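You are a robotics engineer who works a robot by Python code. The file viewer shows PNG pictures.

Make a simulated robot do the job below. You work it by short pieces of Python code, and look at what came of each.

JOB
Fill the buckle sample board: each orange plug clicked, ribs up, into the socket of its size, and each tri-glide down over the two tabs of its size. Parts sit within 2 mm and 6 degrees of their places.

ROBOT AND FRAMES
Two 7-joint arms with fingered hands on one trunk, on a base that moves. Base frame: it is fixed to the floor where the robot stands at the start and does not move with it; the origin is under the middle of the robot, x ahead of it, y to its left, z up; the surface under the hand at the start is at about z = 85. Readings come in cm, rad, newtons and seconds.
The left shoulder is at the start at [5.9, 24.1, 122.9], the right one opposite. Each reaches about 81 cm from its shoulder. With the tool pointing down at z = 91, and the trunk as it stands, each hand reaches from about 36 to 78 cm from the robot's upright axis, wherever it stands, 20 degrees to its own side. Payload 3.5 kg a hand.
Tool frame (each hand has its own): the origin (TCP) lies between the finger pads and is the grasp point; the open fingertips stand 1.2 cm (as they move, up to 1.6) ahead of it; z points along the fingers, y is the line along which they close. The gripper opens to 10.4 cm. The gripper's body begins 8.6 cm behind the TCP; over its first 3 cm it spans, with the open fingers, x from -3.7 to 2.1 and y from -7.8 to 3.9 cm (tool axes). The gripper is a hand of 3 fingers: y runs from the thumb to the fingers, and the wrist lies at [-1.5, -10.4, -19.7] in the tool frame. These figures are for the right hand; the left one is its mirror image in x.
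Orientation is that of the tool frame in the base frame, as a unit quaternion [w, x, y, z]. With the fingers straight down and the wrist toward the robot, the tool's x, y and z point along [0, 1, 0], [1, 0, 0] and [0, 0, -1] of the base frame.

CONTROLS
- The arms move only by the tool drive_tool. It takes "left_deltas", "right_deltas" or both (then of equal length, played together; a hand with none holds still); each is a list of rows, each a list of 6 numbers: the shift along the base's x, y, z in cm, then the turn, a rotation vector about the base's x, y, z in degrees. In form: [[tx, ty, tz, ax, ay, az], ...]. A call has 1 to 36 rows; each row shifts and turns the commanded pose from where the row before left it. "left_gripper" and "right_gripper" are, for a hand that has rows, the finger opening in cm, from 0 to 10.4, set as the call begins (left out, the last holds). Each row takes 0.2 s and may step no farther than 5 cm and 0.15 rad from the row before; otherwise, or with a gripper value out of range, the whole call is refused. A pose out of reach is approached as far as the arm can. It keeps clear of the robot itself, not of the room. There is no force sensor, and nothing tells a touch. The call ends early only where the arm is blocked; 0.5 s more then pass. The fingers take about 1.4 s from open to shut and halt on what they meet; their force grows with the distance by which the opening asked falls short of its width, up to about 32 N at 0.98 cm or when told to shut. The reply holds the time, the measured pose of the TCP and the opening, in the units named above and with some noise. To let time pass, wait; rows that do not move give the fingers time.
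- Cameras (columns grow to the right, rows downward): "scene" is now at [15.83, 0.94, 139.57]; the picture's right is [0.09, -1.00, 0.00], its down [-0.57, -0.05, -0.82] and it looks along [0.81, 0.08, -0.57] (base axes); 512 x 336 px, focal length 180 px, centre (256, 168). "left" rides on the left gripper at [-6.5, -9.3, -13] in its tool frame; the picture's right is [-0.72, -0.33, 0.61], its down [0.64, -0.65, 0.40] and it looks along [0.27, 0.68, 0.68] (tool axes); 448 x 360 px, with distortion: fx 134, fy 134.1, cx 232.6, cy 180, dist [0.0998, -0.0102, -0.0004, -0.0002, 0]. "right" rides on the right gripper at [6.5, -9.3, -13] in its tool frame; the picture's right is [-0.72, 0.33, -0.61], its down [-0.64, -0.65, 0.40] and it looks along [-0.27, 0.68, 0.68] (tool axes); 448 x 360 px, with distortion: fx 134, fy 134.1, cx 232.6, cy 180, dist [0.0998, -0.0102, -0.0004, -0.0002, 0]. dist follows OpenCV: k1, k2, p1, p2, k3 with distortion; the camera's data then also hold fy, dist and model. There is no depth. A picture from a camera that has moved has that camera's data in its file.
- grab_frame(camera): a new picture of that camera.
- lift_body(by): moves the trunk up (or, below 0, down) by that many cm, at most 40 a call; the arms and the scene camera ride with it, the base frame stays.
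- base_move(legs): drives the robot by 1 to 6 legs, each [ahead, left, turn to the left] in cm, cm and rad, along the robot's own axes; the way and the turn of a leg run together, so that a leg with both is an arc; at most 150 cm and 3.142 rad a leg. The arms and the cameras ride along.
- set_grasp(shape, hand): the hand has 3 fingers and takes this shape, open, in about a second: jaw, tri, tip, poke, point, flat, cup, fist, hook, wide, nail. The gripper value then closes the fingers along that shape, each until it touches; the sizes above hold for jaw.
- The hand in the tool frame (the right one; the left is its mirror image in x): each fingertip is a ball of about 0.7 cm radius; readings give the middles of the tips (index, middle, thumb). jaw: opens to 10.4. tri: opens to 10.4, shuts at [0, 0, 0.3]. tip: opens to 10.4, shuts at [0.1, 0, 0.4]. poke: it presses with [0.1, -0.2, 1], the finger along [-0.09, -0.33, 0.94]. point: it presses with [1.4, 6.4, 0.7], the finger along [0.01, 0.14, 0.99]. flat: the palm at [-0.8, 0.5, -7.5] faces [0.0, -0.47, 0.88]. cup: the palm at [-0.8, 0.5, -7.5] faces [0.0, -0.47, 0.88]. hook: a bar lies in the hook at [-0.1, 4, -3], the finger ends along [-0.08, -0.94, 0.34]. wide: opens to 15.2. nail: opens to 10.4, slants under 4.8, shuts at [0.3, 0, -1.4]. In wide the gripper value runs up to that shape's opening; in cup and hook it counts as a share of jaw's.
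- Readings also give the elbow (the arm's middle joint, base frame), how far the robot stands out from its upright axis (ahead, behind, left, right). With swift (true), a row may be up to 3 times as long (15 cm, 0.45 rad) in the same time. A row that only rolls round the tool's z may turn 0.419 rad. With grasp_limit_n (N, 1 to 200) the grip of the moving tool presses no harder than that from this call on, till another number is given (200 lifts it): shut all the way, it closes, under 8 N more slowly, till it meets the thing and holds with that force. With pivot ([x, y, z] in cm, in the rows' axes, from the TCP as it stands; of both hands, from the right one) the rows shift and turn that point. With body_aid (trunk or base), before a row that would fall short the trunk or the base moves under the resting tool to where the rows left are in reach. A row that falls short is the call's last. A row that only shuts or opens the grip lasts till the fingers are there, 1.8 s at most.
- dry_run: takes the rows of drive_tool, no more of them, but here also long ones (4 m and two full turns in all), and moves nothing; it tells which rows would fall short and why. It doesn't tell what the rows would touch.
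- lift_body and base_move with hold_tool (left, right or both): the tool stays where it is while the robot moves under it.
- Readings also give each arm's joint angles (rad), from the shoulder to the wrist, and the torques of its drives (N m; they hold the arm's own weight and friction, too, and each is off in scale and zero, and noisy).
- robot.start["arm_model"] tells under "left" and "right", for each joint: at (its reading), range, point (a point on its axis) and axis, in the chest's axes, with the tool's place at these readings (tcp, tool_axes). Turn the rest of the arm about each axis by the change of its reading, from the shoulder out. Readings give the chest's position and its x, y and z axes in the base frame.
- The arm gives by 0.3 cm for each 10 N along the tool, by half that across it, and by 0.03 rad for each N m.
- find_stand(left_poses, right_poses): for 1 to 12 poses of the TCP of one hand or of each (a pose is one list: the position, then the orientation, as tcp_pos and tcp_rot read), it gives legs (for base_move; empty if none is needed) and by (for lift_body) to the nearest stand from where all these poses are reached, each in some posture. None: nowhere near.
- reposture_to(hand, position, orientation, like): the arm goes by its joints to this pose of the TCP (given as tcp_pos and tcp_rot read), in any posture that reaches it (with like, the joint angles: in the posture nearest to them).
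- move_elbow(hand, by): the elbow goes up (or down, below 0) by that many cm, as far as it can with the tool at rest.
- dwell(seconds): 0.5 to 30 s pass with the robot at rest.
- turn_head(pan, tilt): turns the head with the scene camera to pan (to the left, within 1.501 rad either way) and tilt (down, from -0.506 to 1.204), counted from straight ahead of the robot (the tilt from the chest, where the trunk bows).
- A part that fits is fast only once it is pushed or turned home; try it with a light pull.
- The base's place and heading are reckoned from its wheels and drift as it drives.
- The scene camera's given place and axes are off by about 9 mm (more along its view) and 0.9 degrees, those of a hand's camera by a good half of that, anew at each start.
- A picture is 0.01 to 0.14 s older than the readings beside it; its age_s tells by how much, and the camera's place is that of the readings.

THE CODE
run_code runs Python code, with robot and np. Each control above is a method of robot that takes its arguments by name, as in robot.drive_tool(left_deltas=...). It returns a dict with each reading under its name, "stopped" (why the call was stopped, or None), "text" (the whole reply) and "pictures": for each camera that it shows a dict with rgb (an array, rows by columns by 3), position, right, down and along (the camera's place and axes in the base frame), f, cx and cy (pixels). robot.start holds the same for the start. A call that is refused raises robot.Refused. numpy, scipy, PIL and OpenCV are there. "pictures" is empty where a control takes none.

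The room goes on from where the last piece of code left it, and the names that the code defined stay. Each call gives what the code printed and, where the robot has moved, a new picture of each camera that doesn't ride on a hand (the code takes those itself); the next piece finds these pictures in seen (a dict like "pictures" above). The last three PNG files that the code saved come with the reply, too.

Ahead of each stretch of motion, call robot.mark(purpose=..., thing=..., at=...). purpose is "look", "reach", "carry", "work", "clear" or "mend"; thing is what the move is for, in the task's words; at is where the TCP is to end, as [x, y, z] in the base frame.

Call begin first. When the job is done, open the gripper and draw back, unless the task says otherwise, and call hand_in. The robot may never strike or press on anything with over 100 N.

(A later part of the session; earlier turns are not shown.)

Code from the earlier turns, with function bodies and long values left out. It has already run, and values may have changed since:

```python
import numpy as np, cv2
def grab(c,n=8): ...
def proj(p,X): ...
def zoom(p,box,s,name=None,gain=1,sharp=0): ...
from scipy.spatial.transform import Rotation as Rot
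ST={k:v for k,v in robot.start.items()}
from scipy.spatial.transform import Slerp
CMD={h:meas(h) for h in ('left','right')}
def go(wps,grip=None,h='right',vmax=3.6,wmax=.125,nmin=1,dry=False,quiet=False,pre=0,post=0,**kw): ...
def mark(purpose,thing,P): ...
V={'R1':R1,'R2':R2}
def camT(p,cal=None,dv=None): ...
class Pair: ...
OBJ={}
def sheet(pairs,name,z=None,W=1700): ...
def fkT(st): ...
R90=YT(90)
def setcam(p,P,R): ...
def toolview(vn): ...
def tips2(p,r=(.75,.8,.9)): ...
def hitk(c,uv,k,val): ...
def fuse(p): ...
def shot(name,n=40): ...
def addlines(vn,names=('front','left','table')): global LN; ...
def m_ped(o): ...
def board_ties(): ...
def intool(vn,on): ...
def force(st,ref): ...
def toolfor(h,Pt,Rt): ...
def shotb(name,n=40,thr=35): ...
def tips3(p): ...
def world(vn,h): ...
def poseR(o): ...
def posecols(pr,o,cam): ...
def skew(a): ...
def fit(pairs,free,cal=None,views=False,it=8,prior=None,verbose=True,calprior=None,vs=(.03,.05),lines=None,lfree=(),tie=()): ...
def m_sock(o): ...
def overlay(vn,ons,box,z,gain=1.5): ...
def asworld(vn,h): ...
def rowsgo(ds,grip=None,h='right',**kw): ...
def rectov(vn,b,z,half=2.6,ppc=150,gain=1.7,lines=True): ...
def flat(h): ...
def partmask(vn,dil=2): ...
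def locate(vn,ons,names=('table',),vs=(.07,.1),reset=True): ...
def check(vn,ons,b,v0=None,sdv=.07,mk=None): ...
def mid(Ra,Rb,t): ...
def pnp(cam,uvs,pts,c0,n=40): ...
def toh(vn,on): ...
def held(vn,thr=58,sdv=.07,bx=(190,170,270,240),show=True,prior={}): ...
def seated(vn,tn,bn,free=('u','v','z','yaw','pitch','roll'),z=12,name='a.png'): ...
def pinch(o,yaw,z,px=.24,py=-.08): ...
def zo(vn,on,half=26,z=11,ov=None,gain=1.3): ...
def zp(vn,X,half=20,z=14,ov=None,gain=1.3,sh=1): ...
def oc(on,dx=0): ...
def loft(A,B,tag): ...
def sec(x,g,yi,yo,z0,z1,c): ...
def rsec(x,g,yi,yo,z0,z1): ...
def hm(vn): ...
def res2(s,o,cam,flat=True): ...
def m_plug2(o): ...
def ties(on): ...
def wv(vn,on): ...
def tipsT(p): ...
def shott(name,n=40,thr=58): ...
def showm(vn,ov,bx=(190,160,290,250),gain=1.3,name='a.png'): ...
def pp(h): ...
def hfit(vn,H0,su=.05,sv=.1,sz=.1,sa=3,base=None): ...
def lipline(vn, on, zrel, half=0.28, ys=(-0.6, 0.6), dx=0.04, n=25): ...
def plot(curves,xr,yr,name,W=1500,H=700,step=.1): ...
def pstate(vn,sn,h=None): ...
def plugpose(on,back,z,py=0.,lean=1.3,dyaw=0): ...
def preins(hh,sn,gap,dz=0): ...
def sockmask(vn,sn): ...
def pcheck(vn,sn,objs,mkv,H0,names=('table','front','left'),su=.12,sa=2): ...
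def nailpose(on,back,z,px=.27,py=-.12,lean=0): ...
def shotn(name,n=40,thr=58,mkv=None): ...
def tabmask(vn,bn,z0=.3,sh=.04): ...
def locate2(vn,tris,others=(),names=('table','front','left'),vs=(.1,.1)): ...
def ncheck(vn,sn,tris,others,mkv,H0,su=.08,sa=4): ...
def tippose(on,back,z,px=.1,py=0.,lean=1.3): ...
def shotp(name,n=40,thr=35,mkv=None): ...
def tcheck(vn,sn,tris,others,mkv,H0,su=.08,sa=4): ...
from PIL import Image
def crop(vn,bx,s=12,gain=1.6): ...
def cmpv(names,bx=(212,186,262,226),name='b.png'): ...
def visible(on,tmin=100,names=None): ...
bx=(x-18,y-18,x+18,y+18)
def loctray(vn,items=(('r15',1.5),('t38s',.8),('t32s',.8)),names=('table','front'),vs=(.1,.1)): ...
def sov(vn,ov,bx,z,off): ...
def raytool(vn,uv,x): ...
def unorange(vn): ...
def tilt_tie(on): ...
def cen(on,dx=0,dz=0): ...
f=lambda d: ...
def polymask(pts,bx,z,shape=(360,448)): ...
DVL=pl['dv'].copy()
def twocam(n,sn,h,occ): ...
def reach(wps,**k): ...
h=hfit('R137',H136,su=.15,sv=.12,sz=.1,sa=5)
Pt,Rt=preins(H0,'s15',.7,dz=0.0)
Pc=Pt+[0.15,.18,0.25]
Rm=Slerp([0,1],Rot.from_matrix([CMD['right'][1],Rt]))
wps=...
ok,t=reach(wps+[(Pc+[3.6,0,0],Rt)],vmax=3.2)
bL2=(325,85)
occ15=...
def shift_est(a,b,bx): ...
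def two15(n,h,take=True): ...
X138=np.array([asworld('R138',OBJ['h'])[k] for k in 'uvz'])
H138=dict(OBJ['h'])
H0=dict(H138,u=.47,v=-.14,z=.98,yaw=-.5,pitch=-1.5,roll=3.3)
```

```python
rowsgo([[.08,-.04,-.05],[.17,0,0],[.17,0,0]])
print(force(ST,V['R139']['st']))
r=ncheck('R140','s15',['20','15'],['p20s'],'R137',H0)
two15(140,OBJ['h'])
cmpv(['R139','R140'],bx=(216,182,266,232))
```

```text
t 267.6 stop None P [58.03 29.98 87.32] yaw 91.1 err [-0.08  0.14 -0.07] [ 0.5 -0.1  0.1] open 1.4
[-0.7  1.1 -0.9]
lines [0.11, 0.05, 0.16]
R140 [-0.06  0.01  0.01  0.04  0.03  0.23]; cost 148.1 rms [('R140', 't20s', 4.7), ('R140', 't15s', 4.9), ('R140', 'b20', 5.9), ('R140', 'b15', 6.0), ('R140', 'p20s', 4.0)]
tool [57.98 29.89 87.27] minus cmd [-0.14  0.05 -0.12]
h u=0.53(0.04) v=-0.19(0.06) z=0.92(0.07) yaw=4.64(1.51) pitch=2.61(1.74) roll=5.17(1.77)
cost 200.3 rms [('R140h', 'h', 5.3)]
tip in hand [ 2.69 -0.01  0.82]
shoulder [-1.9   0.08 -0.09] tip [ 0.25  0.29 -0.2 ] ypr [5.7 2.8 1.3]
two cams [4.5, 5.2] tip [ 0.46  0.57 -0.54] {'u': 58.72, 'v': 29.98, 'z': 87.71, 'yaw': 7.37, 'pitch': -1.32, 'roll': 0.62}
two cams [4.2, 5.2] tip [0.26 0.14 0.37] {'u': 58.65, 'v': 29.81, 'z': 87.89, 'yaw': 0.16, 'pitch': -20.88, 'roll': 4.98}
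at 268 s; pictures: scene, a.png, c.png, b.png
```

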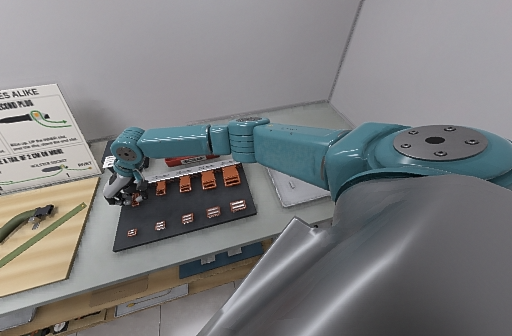

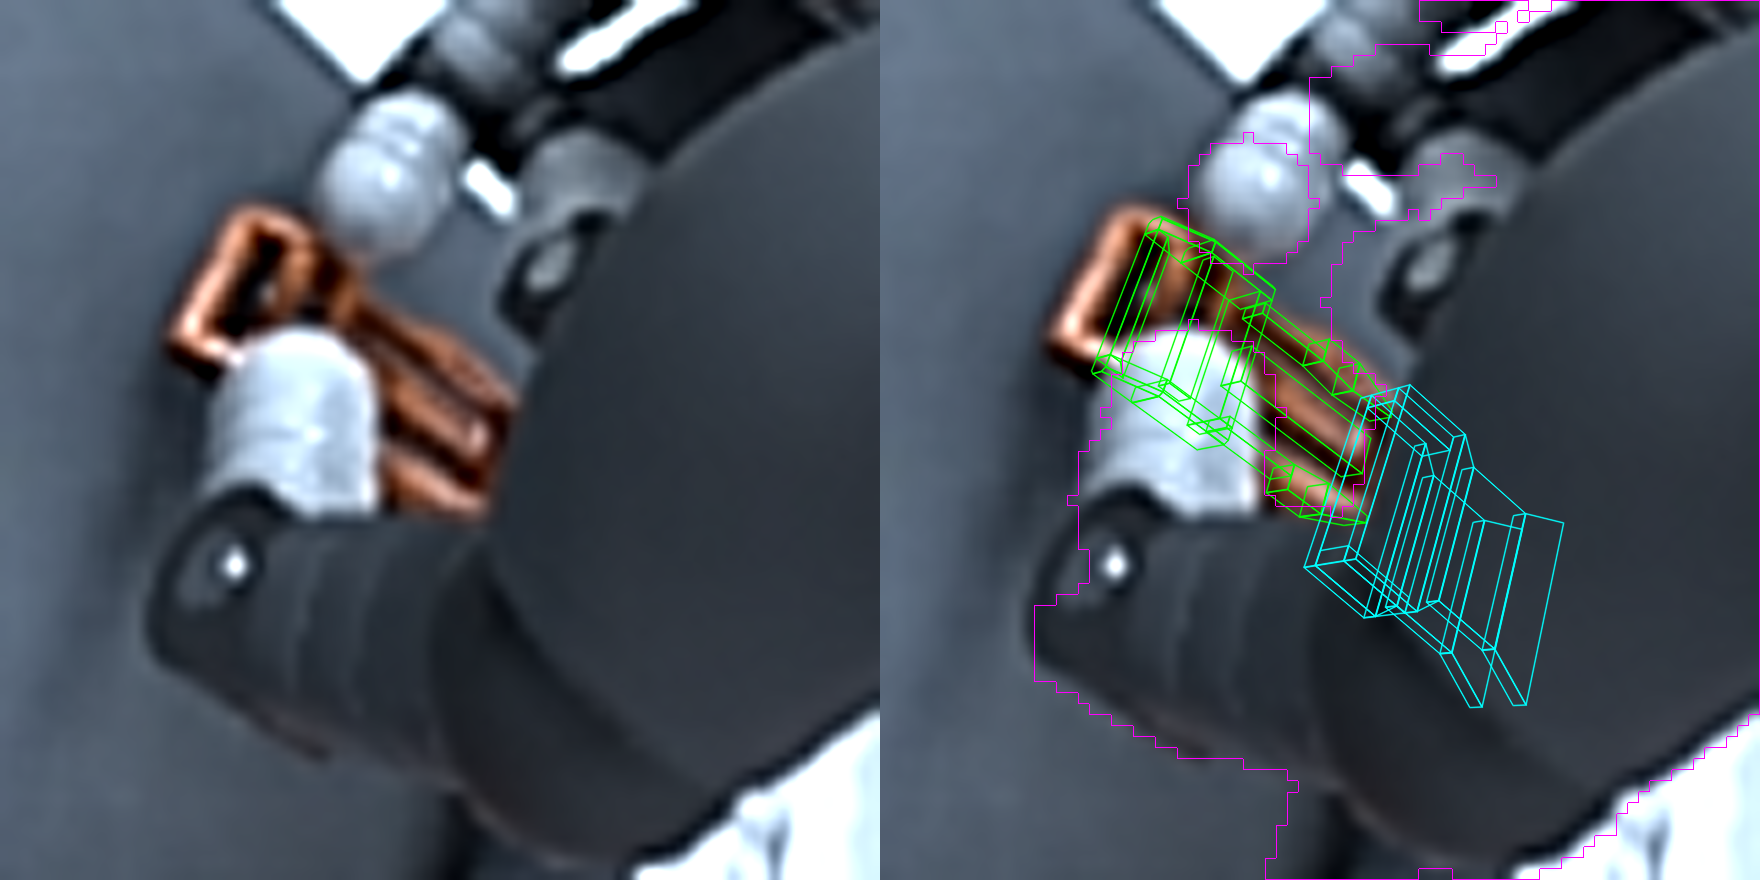

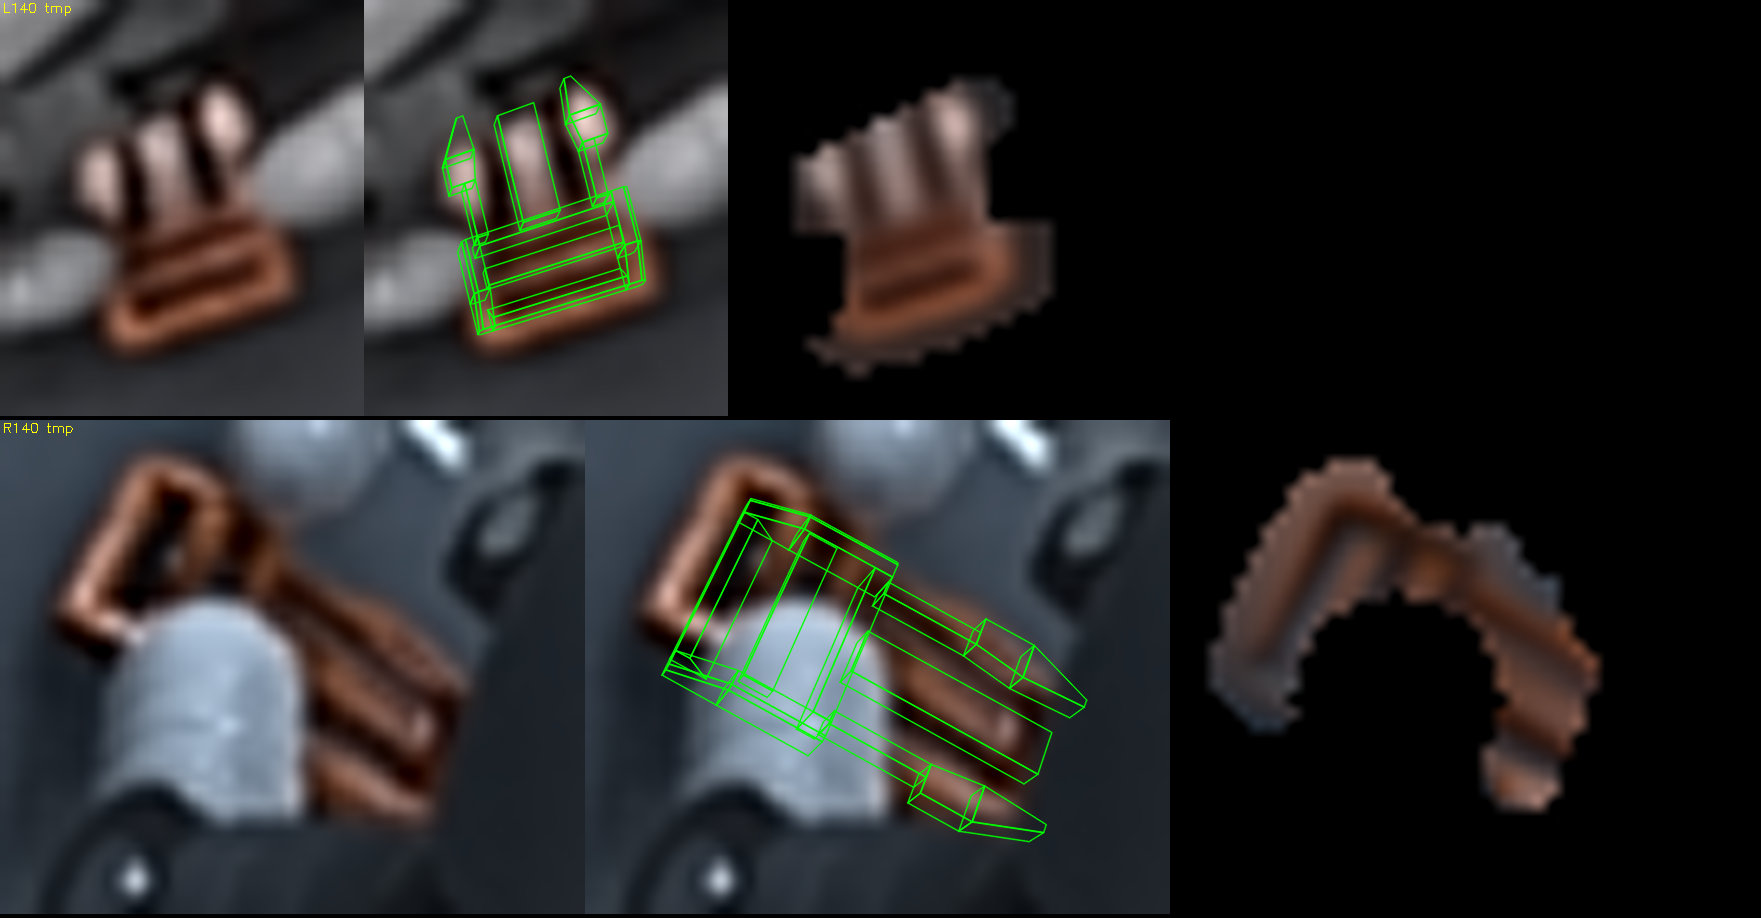

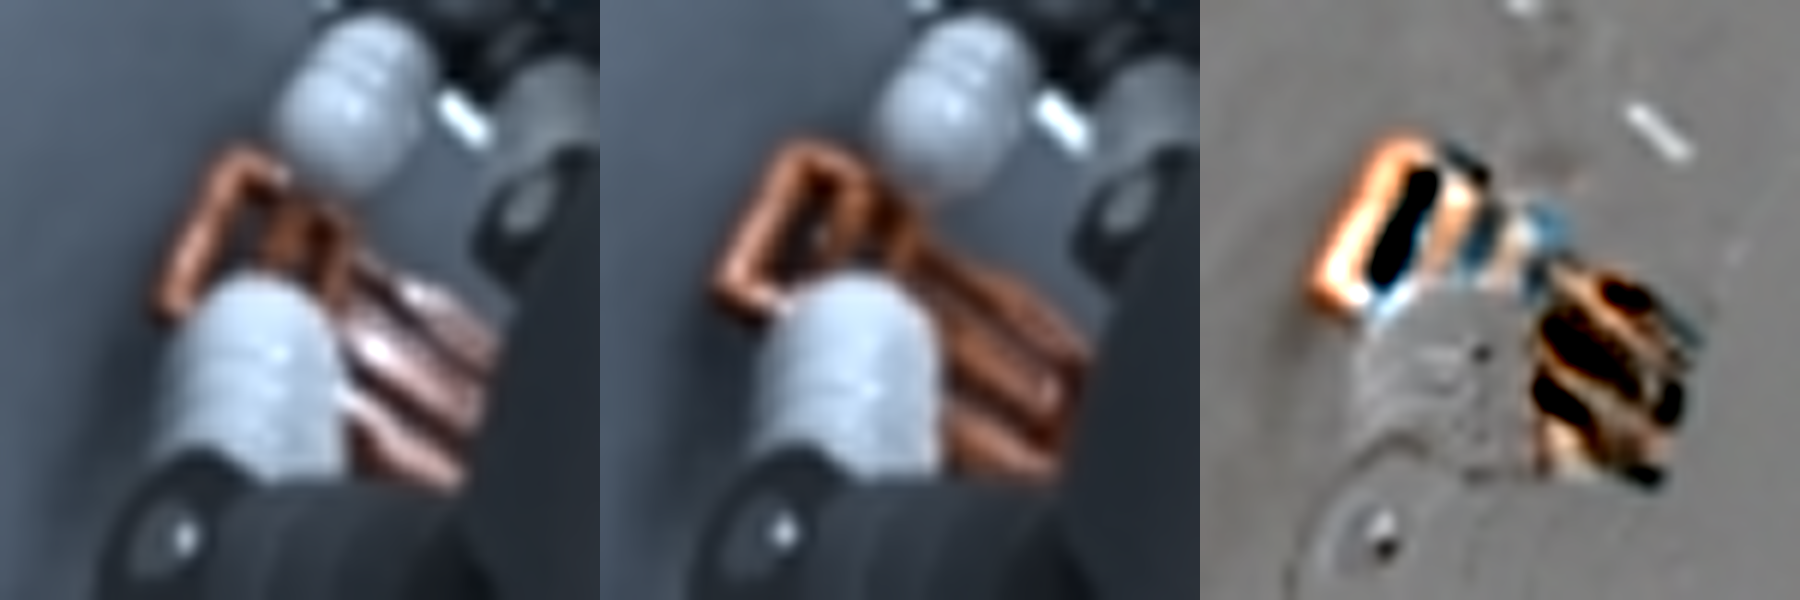

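```python
def multi(n,h0,grid,occ=None,show=True):
    ln='L%d'%n;vn='R%d'%n;res=[]
    for du,dz,pit in grid:
        H=dict(h0,u=h0['u']+du,z=h0['z']+dz,pitch=pit);OBJ['tmp']=asworld(vn,H)
        p2=[Pair(ln,'tmp',mask=occ,w=2.5),Pair(vn,'tmp',mask=sockmask(vn,'s15'),w=2.5)]
        c=fit(p2,{'tmp':['u','v','z','yaw','pitch','roll']},it=12,verbose=False)
        o=OBJ['tmp'];s=OBJ['s15'];t=np.array([o[k] for k in 'uvz'])+poseR(o)[:,0]*o['Lp']-[s['u'],s['v'],s['z']]
        hh=toh(vn,'tmp')
        print(round(c),[round(float(p.rms),1) for p in p2],'tip',np.round(t,2),{k:round(float(o[k]),2) for k in ['u','v','z','yaw','pitch','roll']},'hand',[round(float(hh[k]),2) for k in 'uvz'])
        res.append((c,dict(o)))
    res.sort(key=lambda x:x[0]);OBJ['tmp']=res[0][1]
    if show: sheet(p2,'c.png',z=14)
    return toh(vn,'tmp')
unorange('R140')
h=multi(140,H0,[(-.3,-.1,-5),(-.3,-.2,-12),(-.4,0,0),(-.2,-.3,-15),(-.45,-.1,-8)],occ=np.roll(occ15,(-2,-1),(0,1)))
Image.fromarray(np.hstack([zoom(V['L139'],(325,90,375,140),16,None,1.6,1),zoom(V['L140'],(325,90,375,140),16,None,1.6,1)])).save('b.png')
```

```text
257 [3.5, 4.3] tip [-0.12  0.09  0.1 ] {'u': 58.15, 'v': 29.81, 'z': 88.02, 'yaw': -1.09, 'pitch': -9.74, 'roll': -1.44} hand [0.18, -0.13, 0.74]
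257 [3.5, 4.3] tip [-0.12  0.09  0.1 ] {'u': 58.15, 'v': 29.81, 'z': 88.03, 'yaw': -1.07, 'pitch': -9.68, 'roll': -1.4} hand [0.18, -0.13, 0.75]
257 [3.5, 4.3] tip [-0.12  0.09  0.09] {'u': 58.15, 'v': 29.81, 'z': 88.02, 'yaw': -1.08, 'pitch': -9.73, 'roll': -1.45} hand [0.18, -0.13, 0.74]
257 [3.5, 4.3] tip [-0.12  0.09  0.1 ] {'u': 58.15, 'v': 29.81, 'z': 88.03, 'yaw': -1.11, 'pitch': -9.75, 'roll': -1.34} hand [0.18, -0.13, 0.75]
257 [3.5, 4.3] tip [-0.12  0.09  0.1 ] {'u': 58.15, 'v': 29.81, 'z': 88.03, 'yaw': -1.06, 'pitch': -9.7, 'roll': -1.49} hand [0.17, -0.13, 0.75]
at 268 s; pictures: c.png, b.png
```

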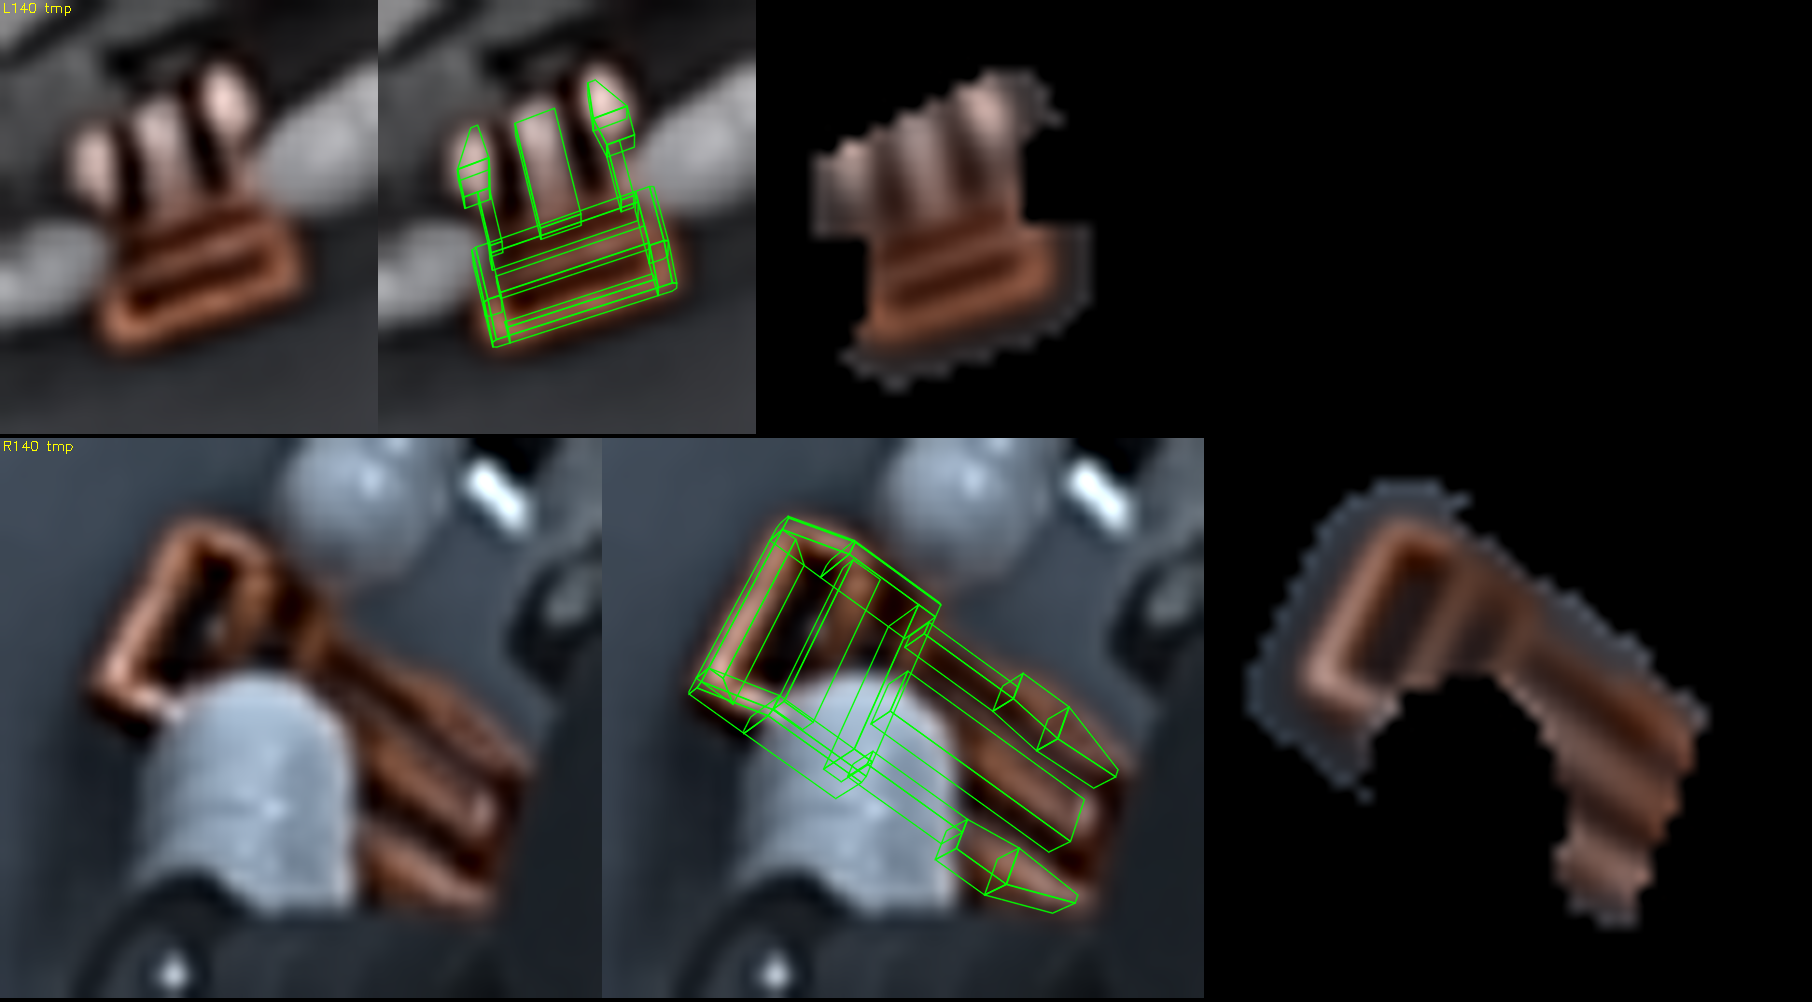

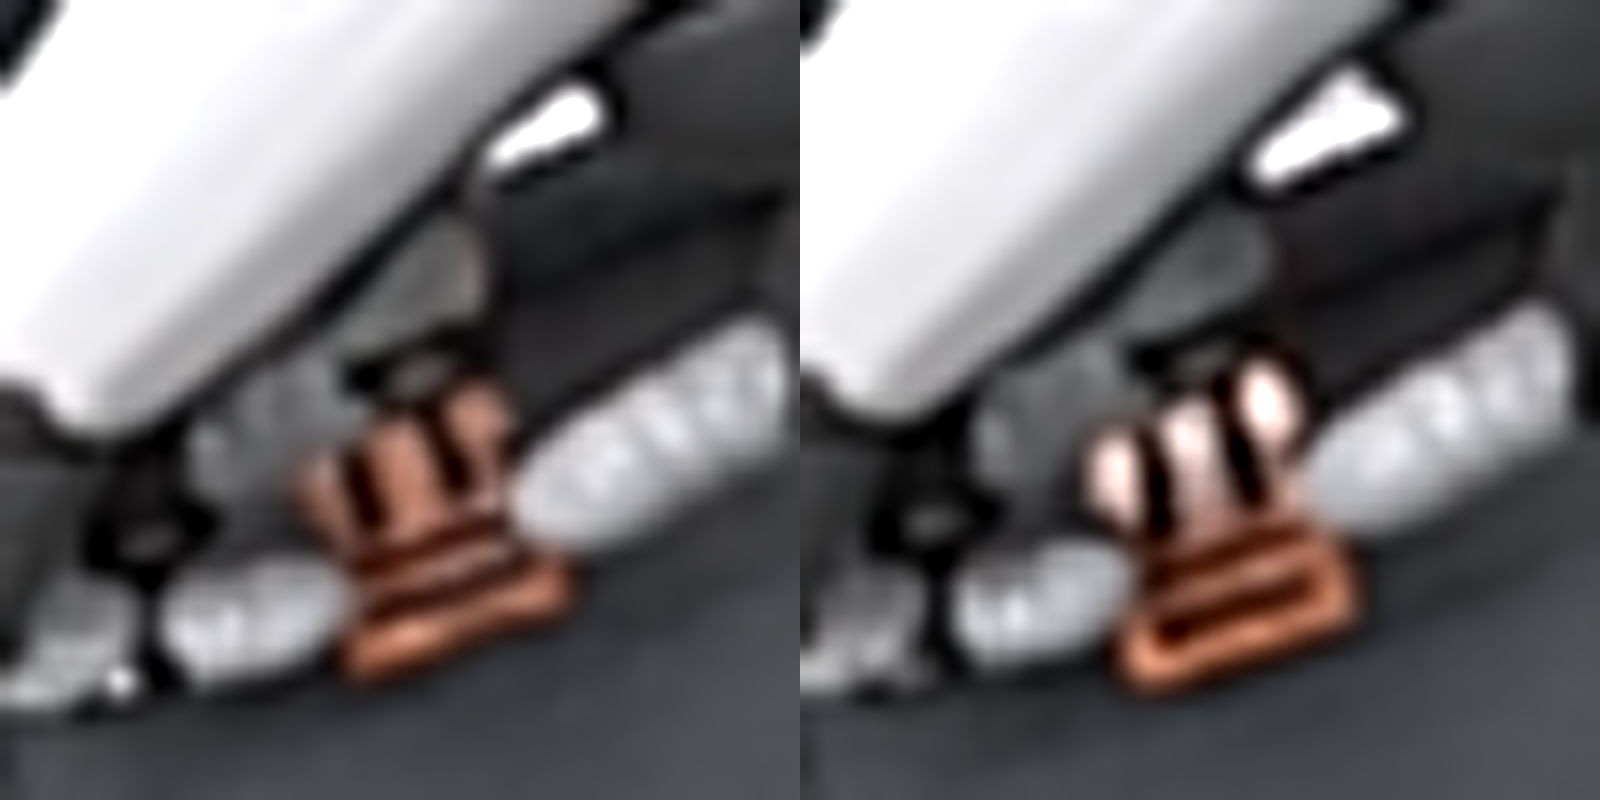

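```python
H140=dict(h);print({k:round(float(H140[k]),2) for k in ['u','v','z','yaw','pitch','roll']})
OBJ['r32'].update(z=86.15,h=.67,v=-19.68);OBJ['r15'].update(z=86.15,h=.67,v=-26.01)
Rw=poseR(dict(yaw=-.28,pitch=0,roll=2.0))
Pr,Rr=toolfor(H140,np.array([50.95,-19.68,86.42]),Rw);print(np.round(Pr,2),np.round(Rot.from_matrix(Rr@R90.T).as_euler('ZYX',degrees=True),1))
P0,R0=CMD['right'];Rm=Slerp([0,1],Rot.from_matrix([R0,Rr]))
Ph=Pr+[.1,.05,.7]
wps=[(P0+[-1.2,0,.25],R0),(np.array([54.2,26.5,89.3]),Rm(.1).as_matrix()),(np.array([52.3,12,89.7]),Rm(.4).as_matrix()),(np.array([51.3,-10,89.3]),Rm(.9).as_matrix()),(Ph+[0,1.5,1.1],Rr),(Ph,Rr)]
ok,t=reach(wps,vmax=2.8);print(ok,t)
if ok:
    mark('mend','15 mm plug',Pr)
    go(wps,vmax=2.8)
    print(ST['right_fingertips'])
    p=shotn('R141');unorange('R141')
    loctray('R141',items=(('r15',.7),('t38s',.8),('t32s',.8)))
    h=hfit('R141',H140,su=.06,sv=.04,sz=.04,sa=3)
    w=asworld('R141',h);print({k:round(float(w[k]),2) for k in ['u','v','z','yaw','pitch','roll']})
    showm('R141',[(w,(0,255,0)),('r32',(255,0,0))],gain=1.3,bx=(205,175,275,245))
    ps=grab('scene',30);V['S141']=ps
    Image.fromarray(np.hstack([zoom(ps,bx,20,None,1.2,1),zoom(V['S108'],bx,20,None,1.2,1)])).save('b.png')
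```

```text
{'u': 0.17, 'v': -0.13, 'z': 0.75, 'yaw': -2.67, 'pitch': -9.41, 'roll': 2.41}
[ 50.65 -19.56  85.71] [2.4 9.4 0. ]
True every row is in reach
t 272.3 stop None P [ 50.87 -19.6   85.92] yaw 92.1 err [ 0.12 -0.09 -0.49] [ 0.1 -0.1 -0.3] open 1.38
[[0.3, 1.46, -1.26], [-0.88, -0.24, -5.88], [0.43, -1.57, -1.48]]
lines [0.09, 0.06]
R141 [-0.02 -0.04 -0.05 -0.02  0.    0.03]; cost 31.7 rms [('R141', 'r15', 6.6), ('R141', 't38s', 2.7), ('R141', 't32s', 2.9)]
tool [ 50.79 -19.66  86.08] [ 0.03 -0.15 -0.33]
h u=0.13(0.02) v=-0.16(0.02) z=0.72(0.03) yaw=0.70(0.84) pitch=-9.74(1.16) roll=3.06(1.23)
cost 156.2 rms [('R141h', 'h', 4.0)]
tip in hand [ 2.26 -0.14  1.08]
{'u': 51.03, 'v': -19.82, 'z': 86.77, 'yaw': 2.78, 'pitch': -0.41, 'roll': 3.37}
at 272 s; pictures: scene, a.png, b.png
```

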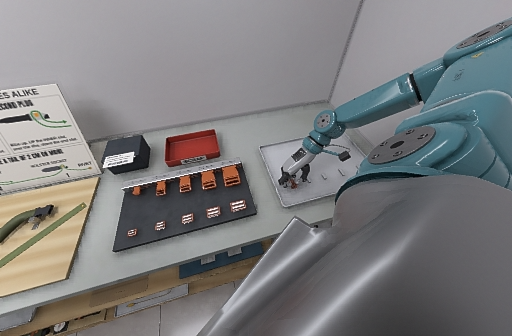

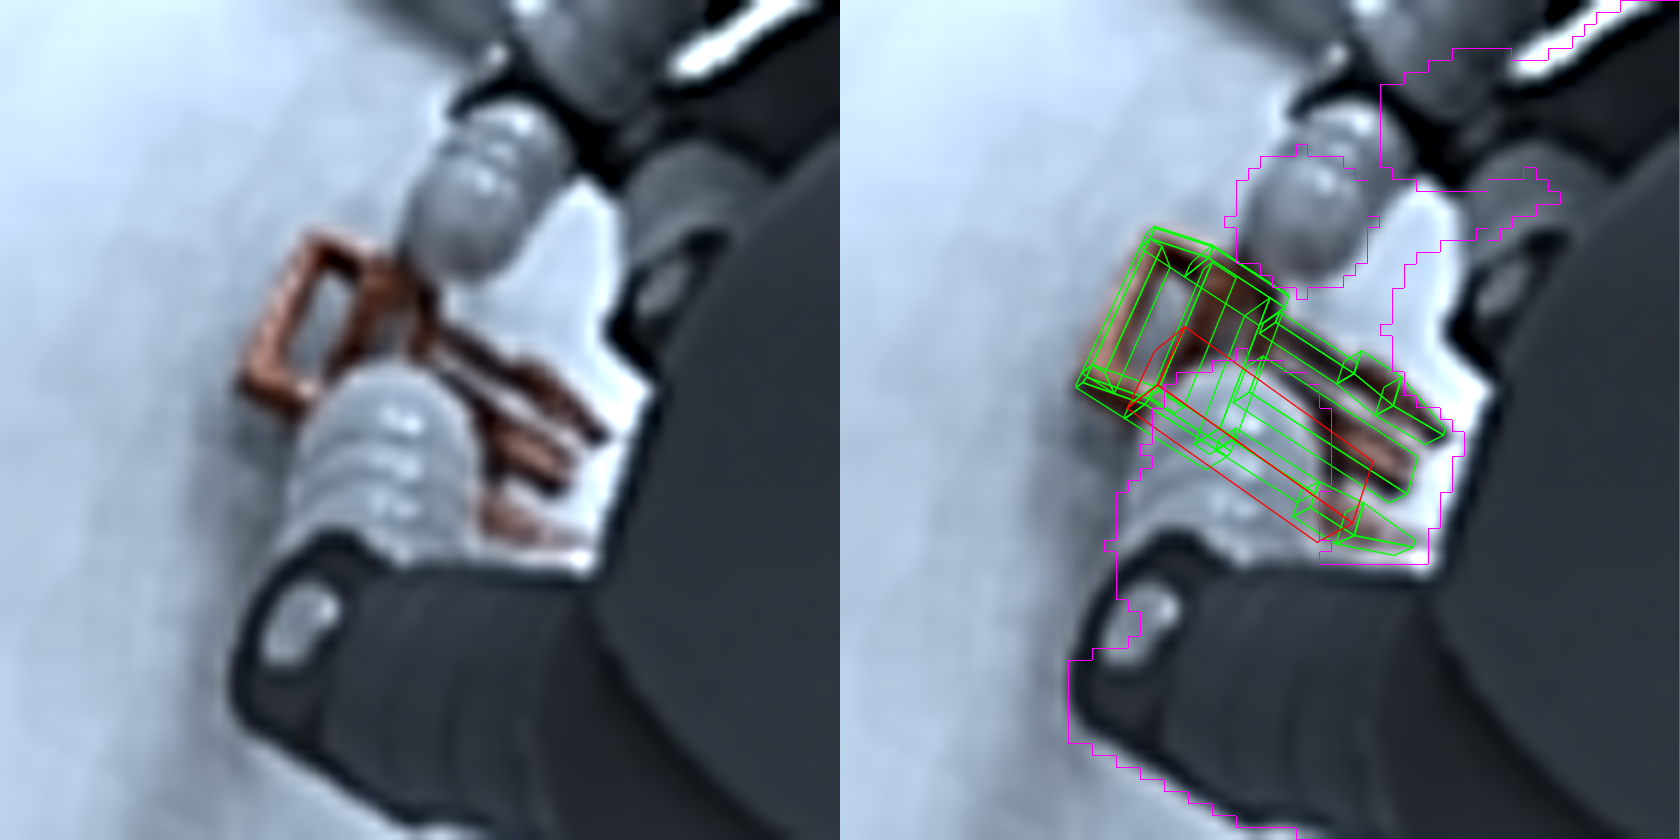

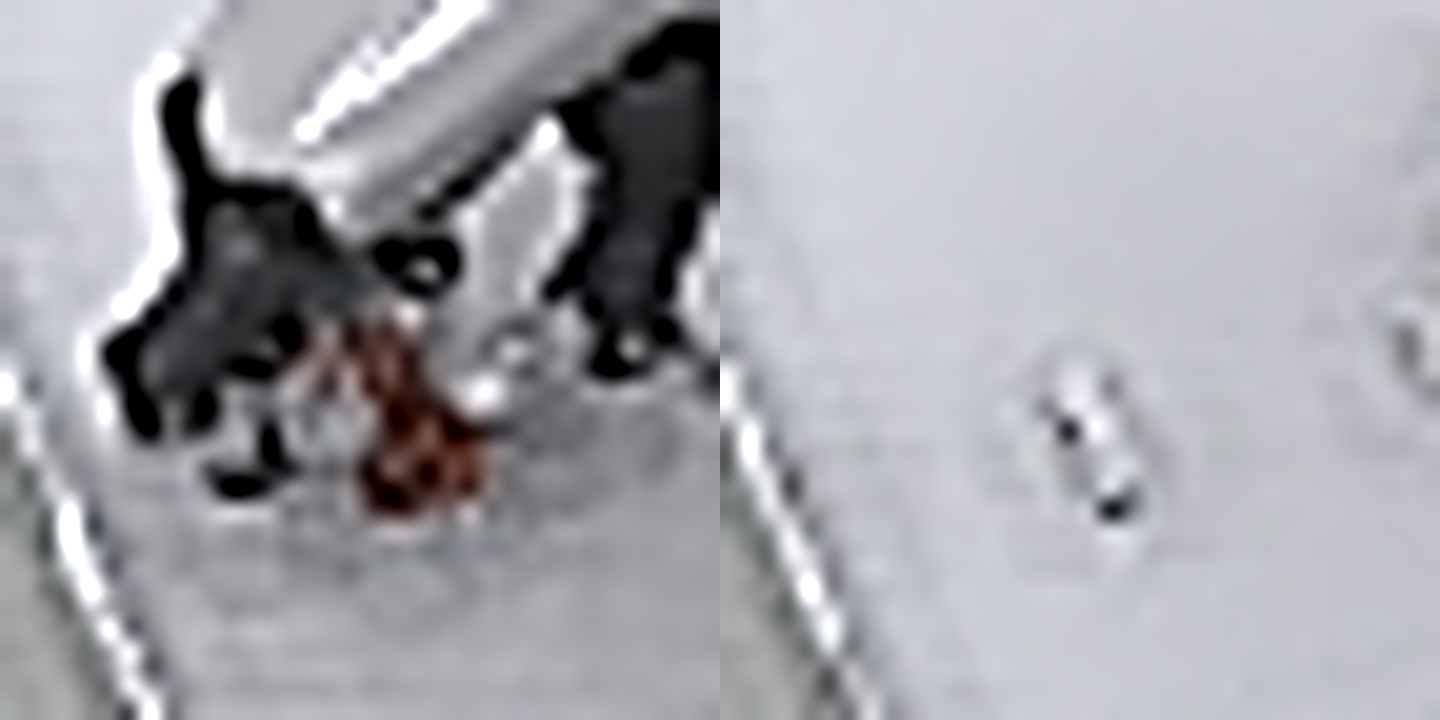

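```python
print([k for k in V.keys()][-25:])
showm('R141',[(asworld('R141',h),(0,255,0)),('r32',(0,255,255))],gain=1.5,bx=(205,170,295,260))
print(ST['right_fingertips'],ST['right_opening'])
print(h)
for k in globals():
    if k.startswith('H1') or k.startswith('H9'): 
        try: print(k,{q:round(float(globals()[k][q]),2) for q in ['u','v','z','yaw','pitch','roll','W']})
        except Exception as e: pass
```

```text
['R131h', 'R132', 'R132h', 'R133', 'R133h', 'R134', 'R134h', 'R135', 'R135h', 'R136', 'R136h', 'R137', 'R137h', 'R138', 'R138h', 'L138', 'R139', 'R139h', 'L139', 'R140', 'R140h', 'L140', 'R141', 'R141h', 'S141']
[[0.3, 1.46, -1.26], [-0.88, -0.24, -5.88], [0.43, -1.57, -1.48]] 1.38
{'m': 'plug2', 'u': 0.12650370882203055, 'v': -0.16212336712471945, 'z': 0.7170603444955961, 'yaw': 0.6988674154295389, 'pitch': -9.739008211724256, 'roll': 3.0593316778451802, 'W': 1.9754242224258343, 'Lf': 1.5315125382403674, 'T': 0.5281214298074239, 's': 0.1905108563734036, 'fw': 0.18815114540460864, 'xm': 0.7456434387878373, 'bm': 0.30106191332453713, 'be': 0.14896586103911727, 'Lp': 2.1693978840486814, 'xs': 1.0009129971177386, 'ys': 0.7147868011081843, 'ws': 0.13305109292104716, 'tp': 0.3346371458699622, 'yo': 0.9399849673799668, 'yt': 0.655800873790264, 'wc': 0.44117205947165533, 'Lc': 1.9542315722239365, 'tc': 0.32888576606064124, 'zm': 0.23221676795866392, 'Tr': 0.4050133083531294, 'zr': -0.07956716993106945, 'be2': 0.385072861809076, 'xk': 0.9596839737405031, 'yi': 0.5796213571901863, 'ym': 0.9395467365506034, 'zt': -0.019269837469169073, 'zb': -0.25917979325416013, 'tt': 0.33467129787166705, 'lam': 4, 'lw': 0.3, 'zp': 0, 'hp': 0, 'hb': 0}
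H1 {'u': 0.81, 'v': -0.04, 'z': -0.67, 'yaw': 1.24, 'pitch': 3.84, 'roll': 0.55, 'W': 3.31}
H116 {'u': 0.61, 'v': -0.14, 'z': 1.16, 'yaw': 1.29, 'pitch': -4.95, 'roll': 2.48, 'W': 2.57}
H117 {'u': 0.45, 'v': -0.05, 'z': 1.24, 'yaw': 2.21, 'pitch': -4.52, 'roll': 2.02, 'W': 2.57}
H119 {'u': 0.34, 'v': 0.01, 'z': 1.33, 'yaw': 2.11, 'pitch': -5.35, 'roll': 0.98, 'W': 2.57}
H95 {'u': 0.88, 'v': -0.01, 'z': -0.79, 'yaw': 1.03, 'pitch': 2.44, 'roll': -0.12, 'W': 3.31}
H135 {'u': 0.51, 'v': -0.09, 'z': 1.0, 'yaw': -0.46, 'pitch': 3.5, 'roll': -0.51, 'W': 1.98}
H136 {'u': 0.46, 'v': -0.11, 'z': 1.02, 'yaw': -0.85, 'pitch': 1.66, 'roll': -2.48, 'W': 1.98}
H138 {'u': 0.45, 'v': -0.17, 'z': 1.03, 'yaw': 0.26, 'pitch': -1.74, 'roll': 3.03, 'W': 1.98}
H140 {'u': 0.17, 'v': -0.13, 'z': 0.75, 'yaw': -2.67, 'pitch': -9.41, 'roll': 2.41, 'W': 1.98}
at 272 s; pictures: a.png
```

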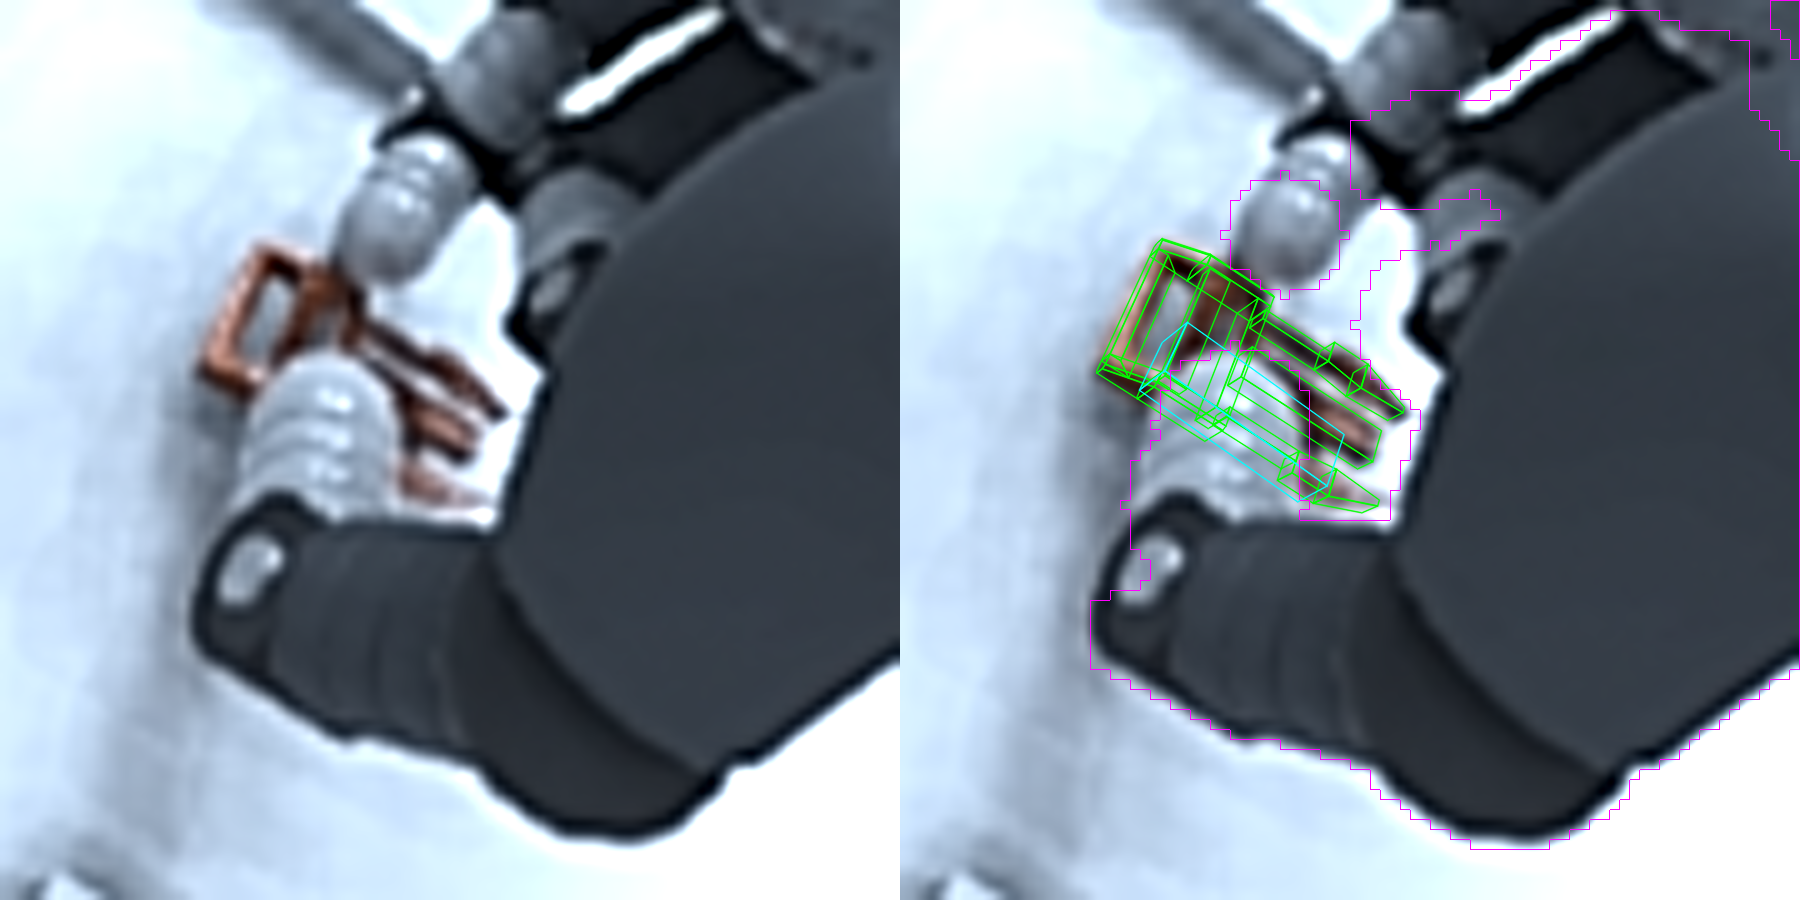

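```python
P=CMD['right'][0]
mark('mend','15 mm plug',P+[0,.13,-.33])
rowsgo([[0,.13,-.15],[0,0,-.18],[0,0,0]])
p=shotn('R142',thr=35);unorange('R142');loctray('R142',items=(('r15',.7),('t38s',.8),('t32s',.8)))
h=hfit('R142',h,su=.08,sa=4);o=asworld('R142',h);print({k:round(float(o[k]),2) for k in ['u','v','z','yaw','pitch','roll']})
print({k:round(float(h[k]),2) for k in ['u','v','z','yaw','pitch','roll']})
print(force(ST,V['R141']['st']))
showm('R142',[(o,(0,255,0)),('r32',(0,255,255))],gain=1.5,bx=(205,170,295,260))
cmpv(['R141','R142'],bx=(216,182,266,232))
```

```text
t 273.0 stop None P [ 50.75 -19.43  85.92] yaw 92.2 err [-0.   -0.04 -0.16] [ 0.2 -0.1 -0.2] open 1.38
lines [0.09, 0.05]
R142 [-0.04 -0.01  0.03 -0.1  -0.02  0.08]; cost 29.3 rms [('R142', 'r15', 6.1), ('R142', 't38s', 2.6), ('R142', 't32s', 2.9)]
tool [ 50.67 -19.45  85.87] [-0.08 -0.06 -0.22]
h u=0.14(0.03) v=-0.15(0.05) z=0.70(0.06) yaw=0.21(0.90) pitch=-10.43(1.21) roll=2.34(1.37)
cost 180.8 rms [('R142h', 'h', 4.2)]
tip in hand [ 2.27 -0.14  1.09]
{'u': 50.92, 'v': -19.59, 'z': 86.53, 'yaw': 2.36, 'pitch': -1.11, 'roll': 2.49}
{'u': 0.14, 'v': -0.15, 'z': 0.7, 'yaw': 0.21, 'pitch': -10.43, 'roll': 2.34}
[-0.5 -0.3  1. ]
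at 273 s; pictures: scene, a.png, b.png
```

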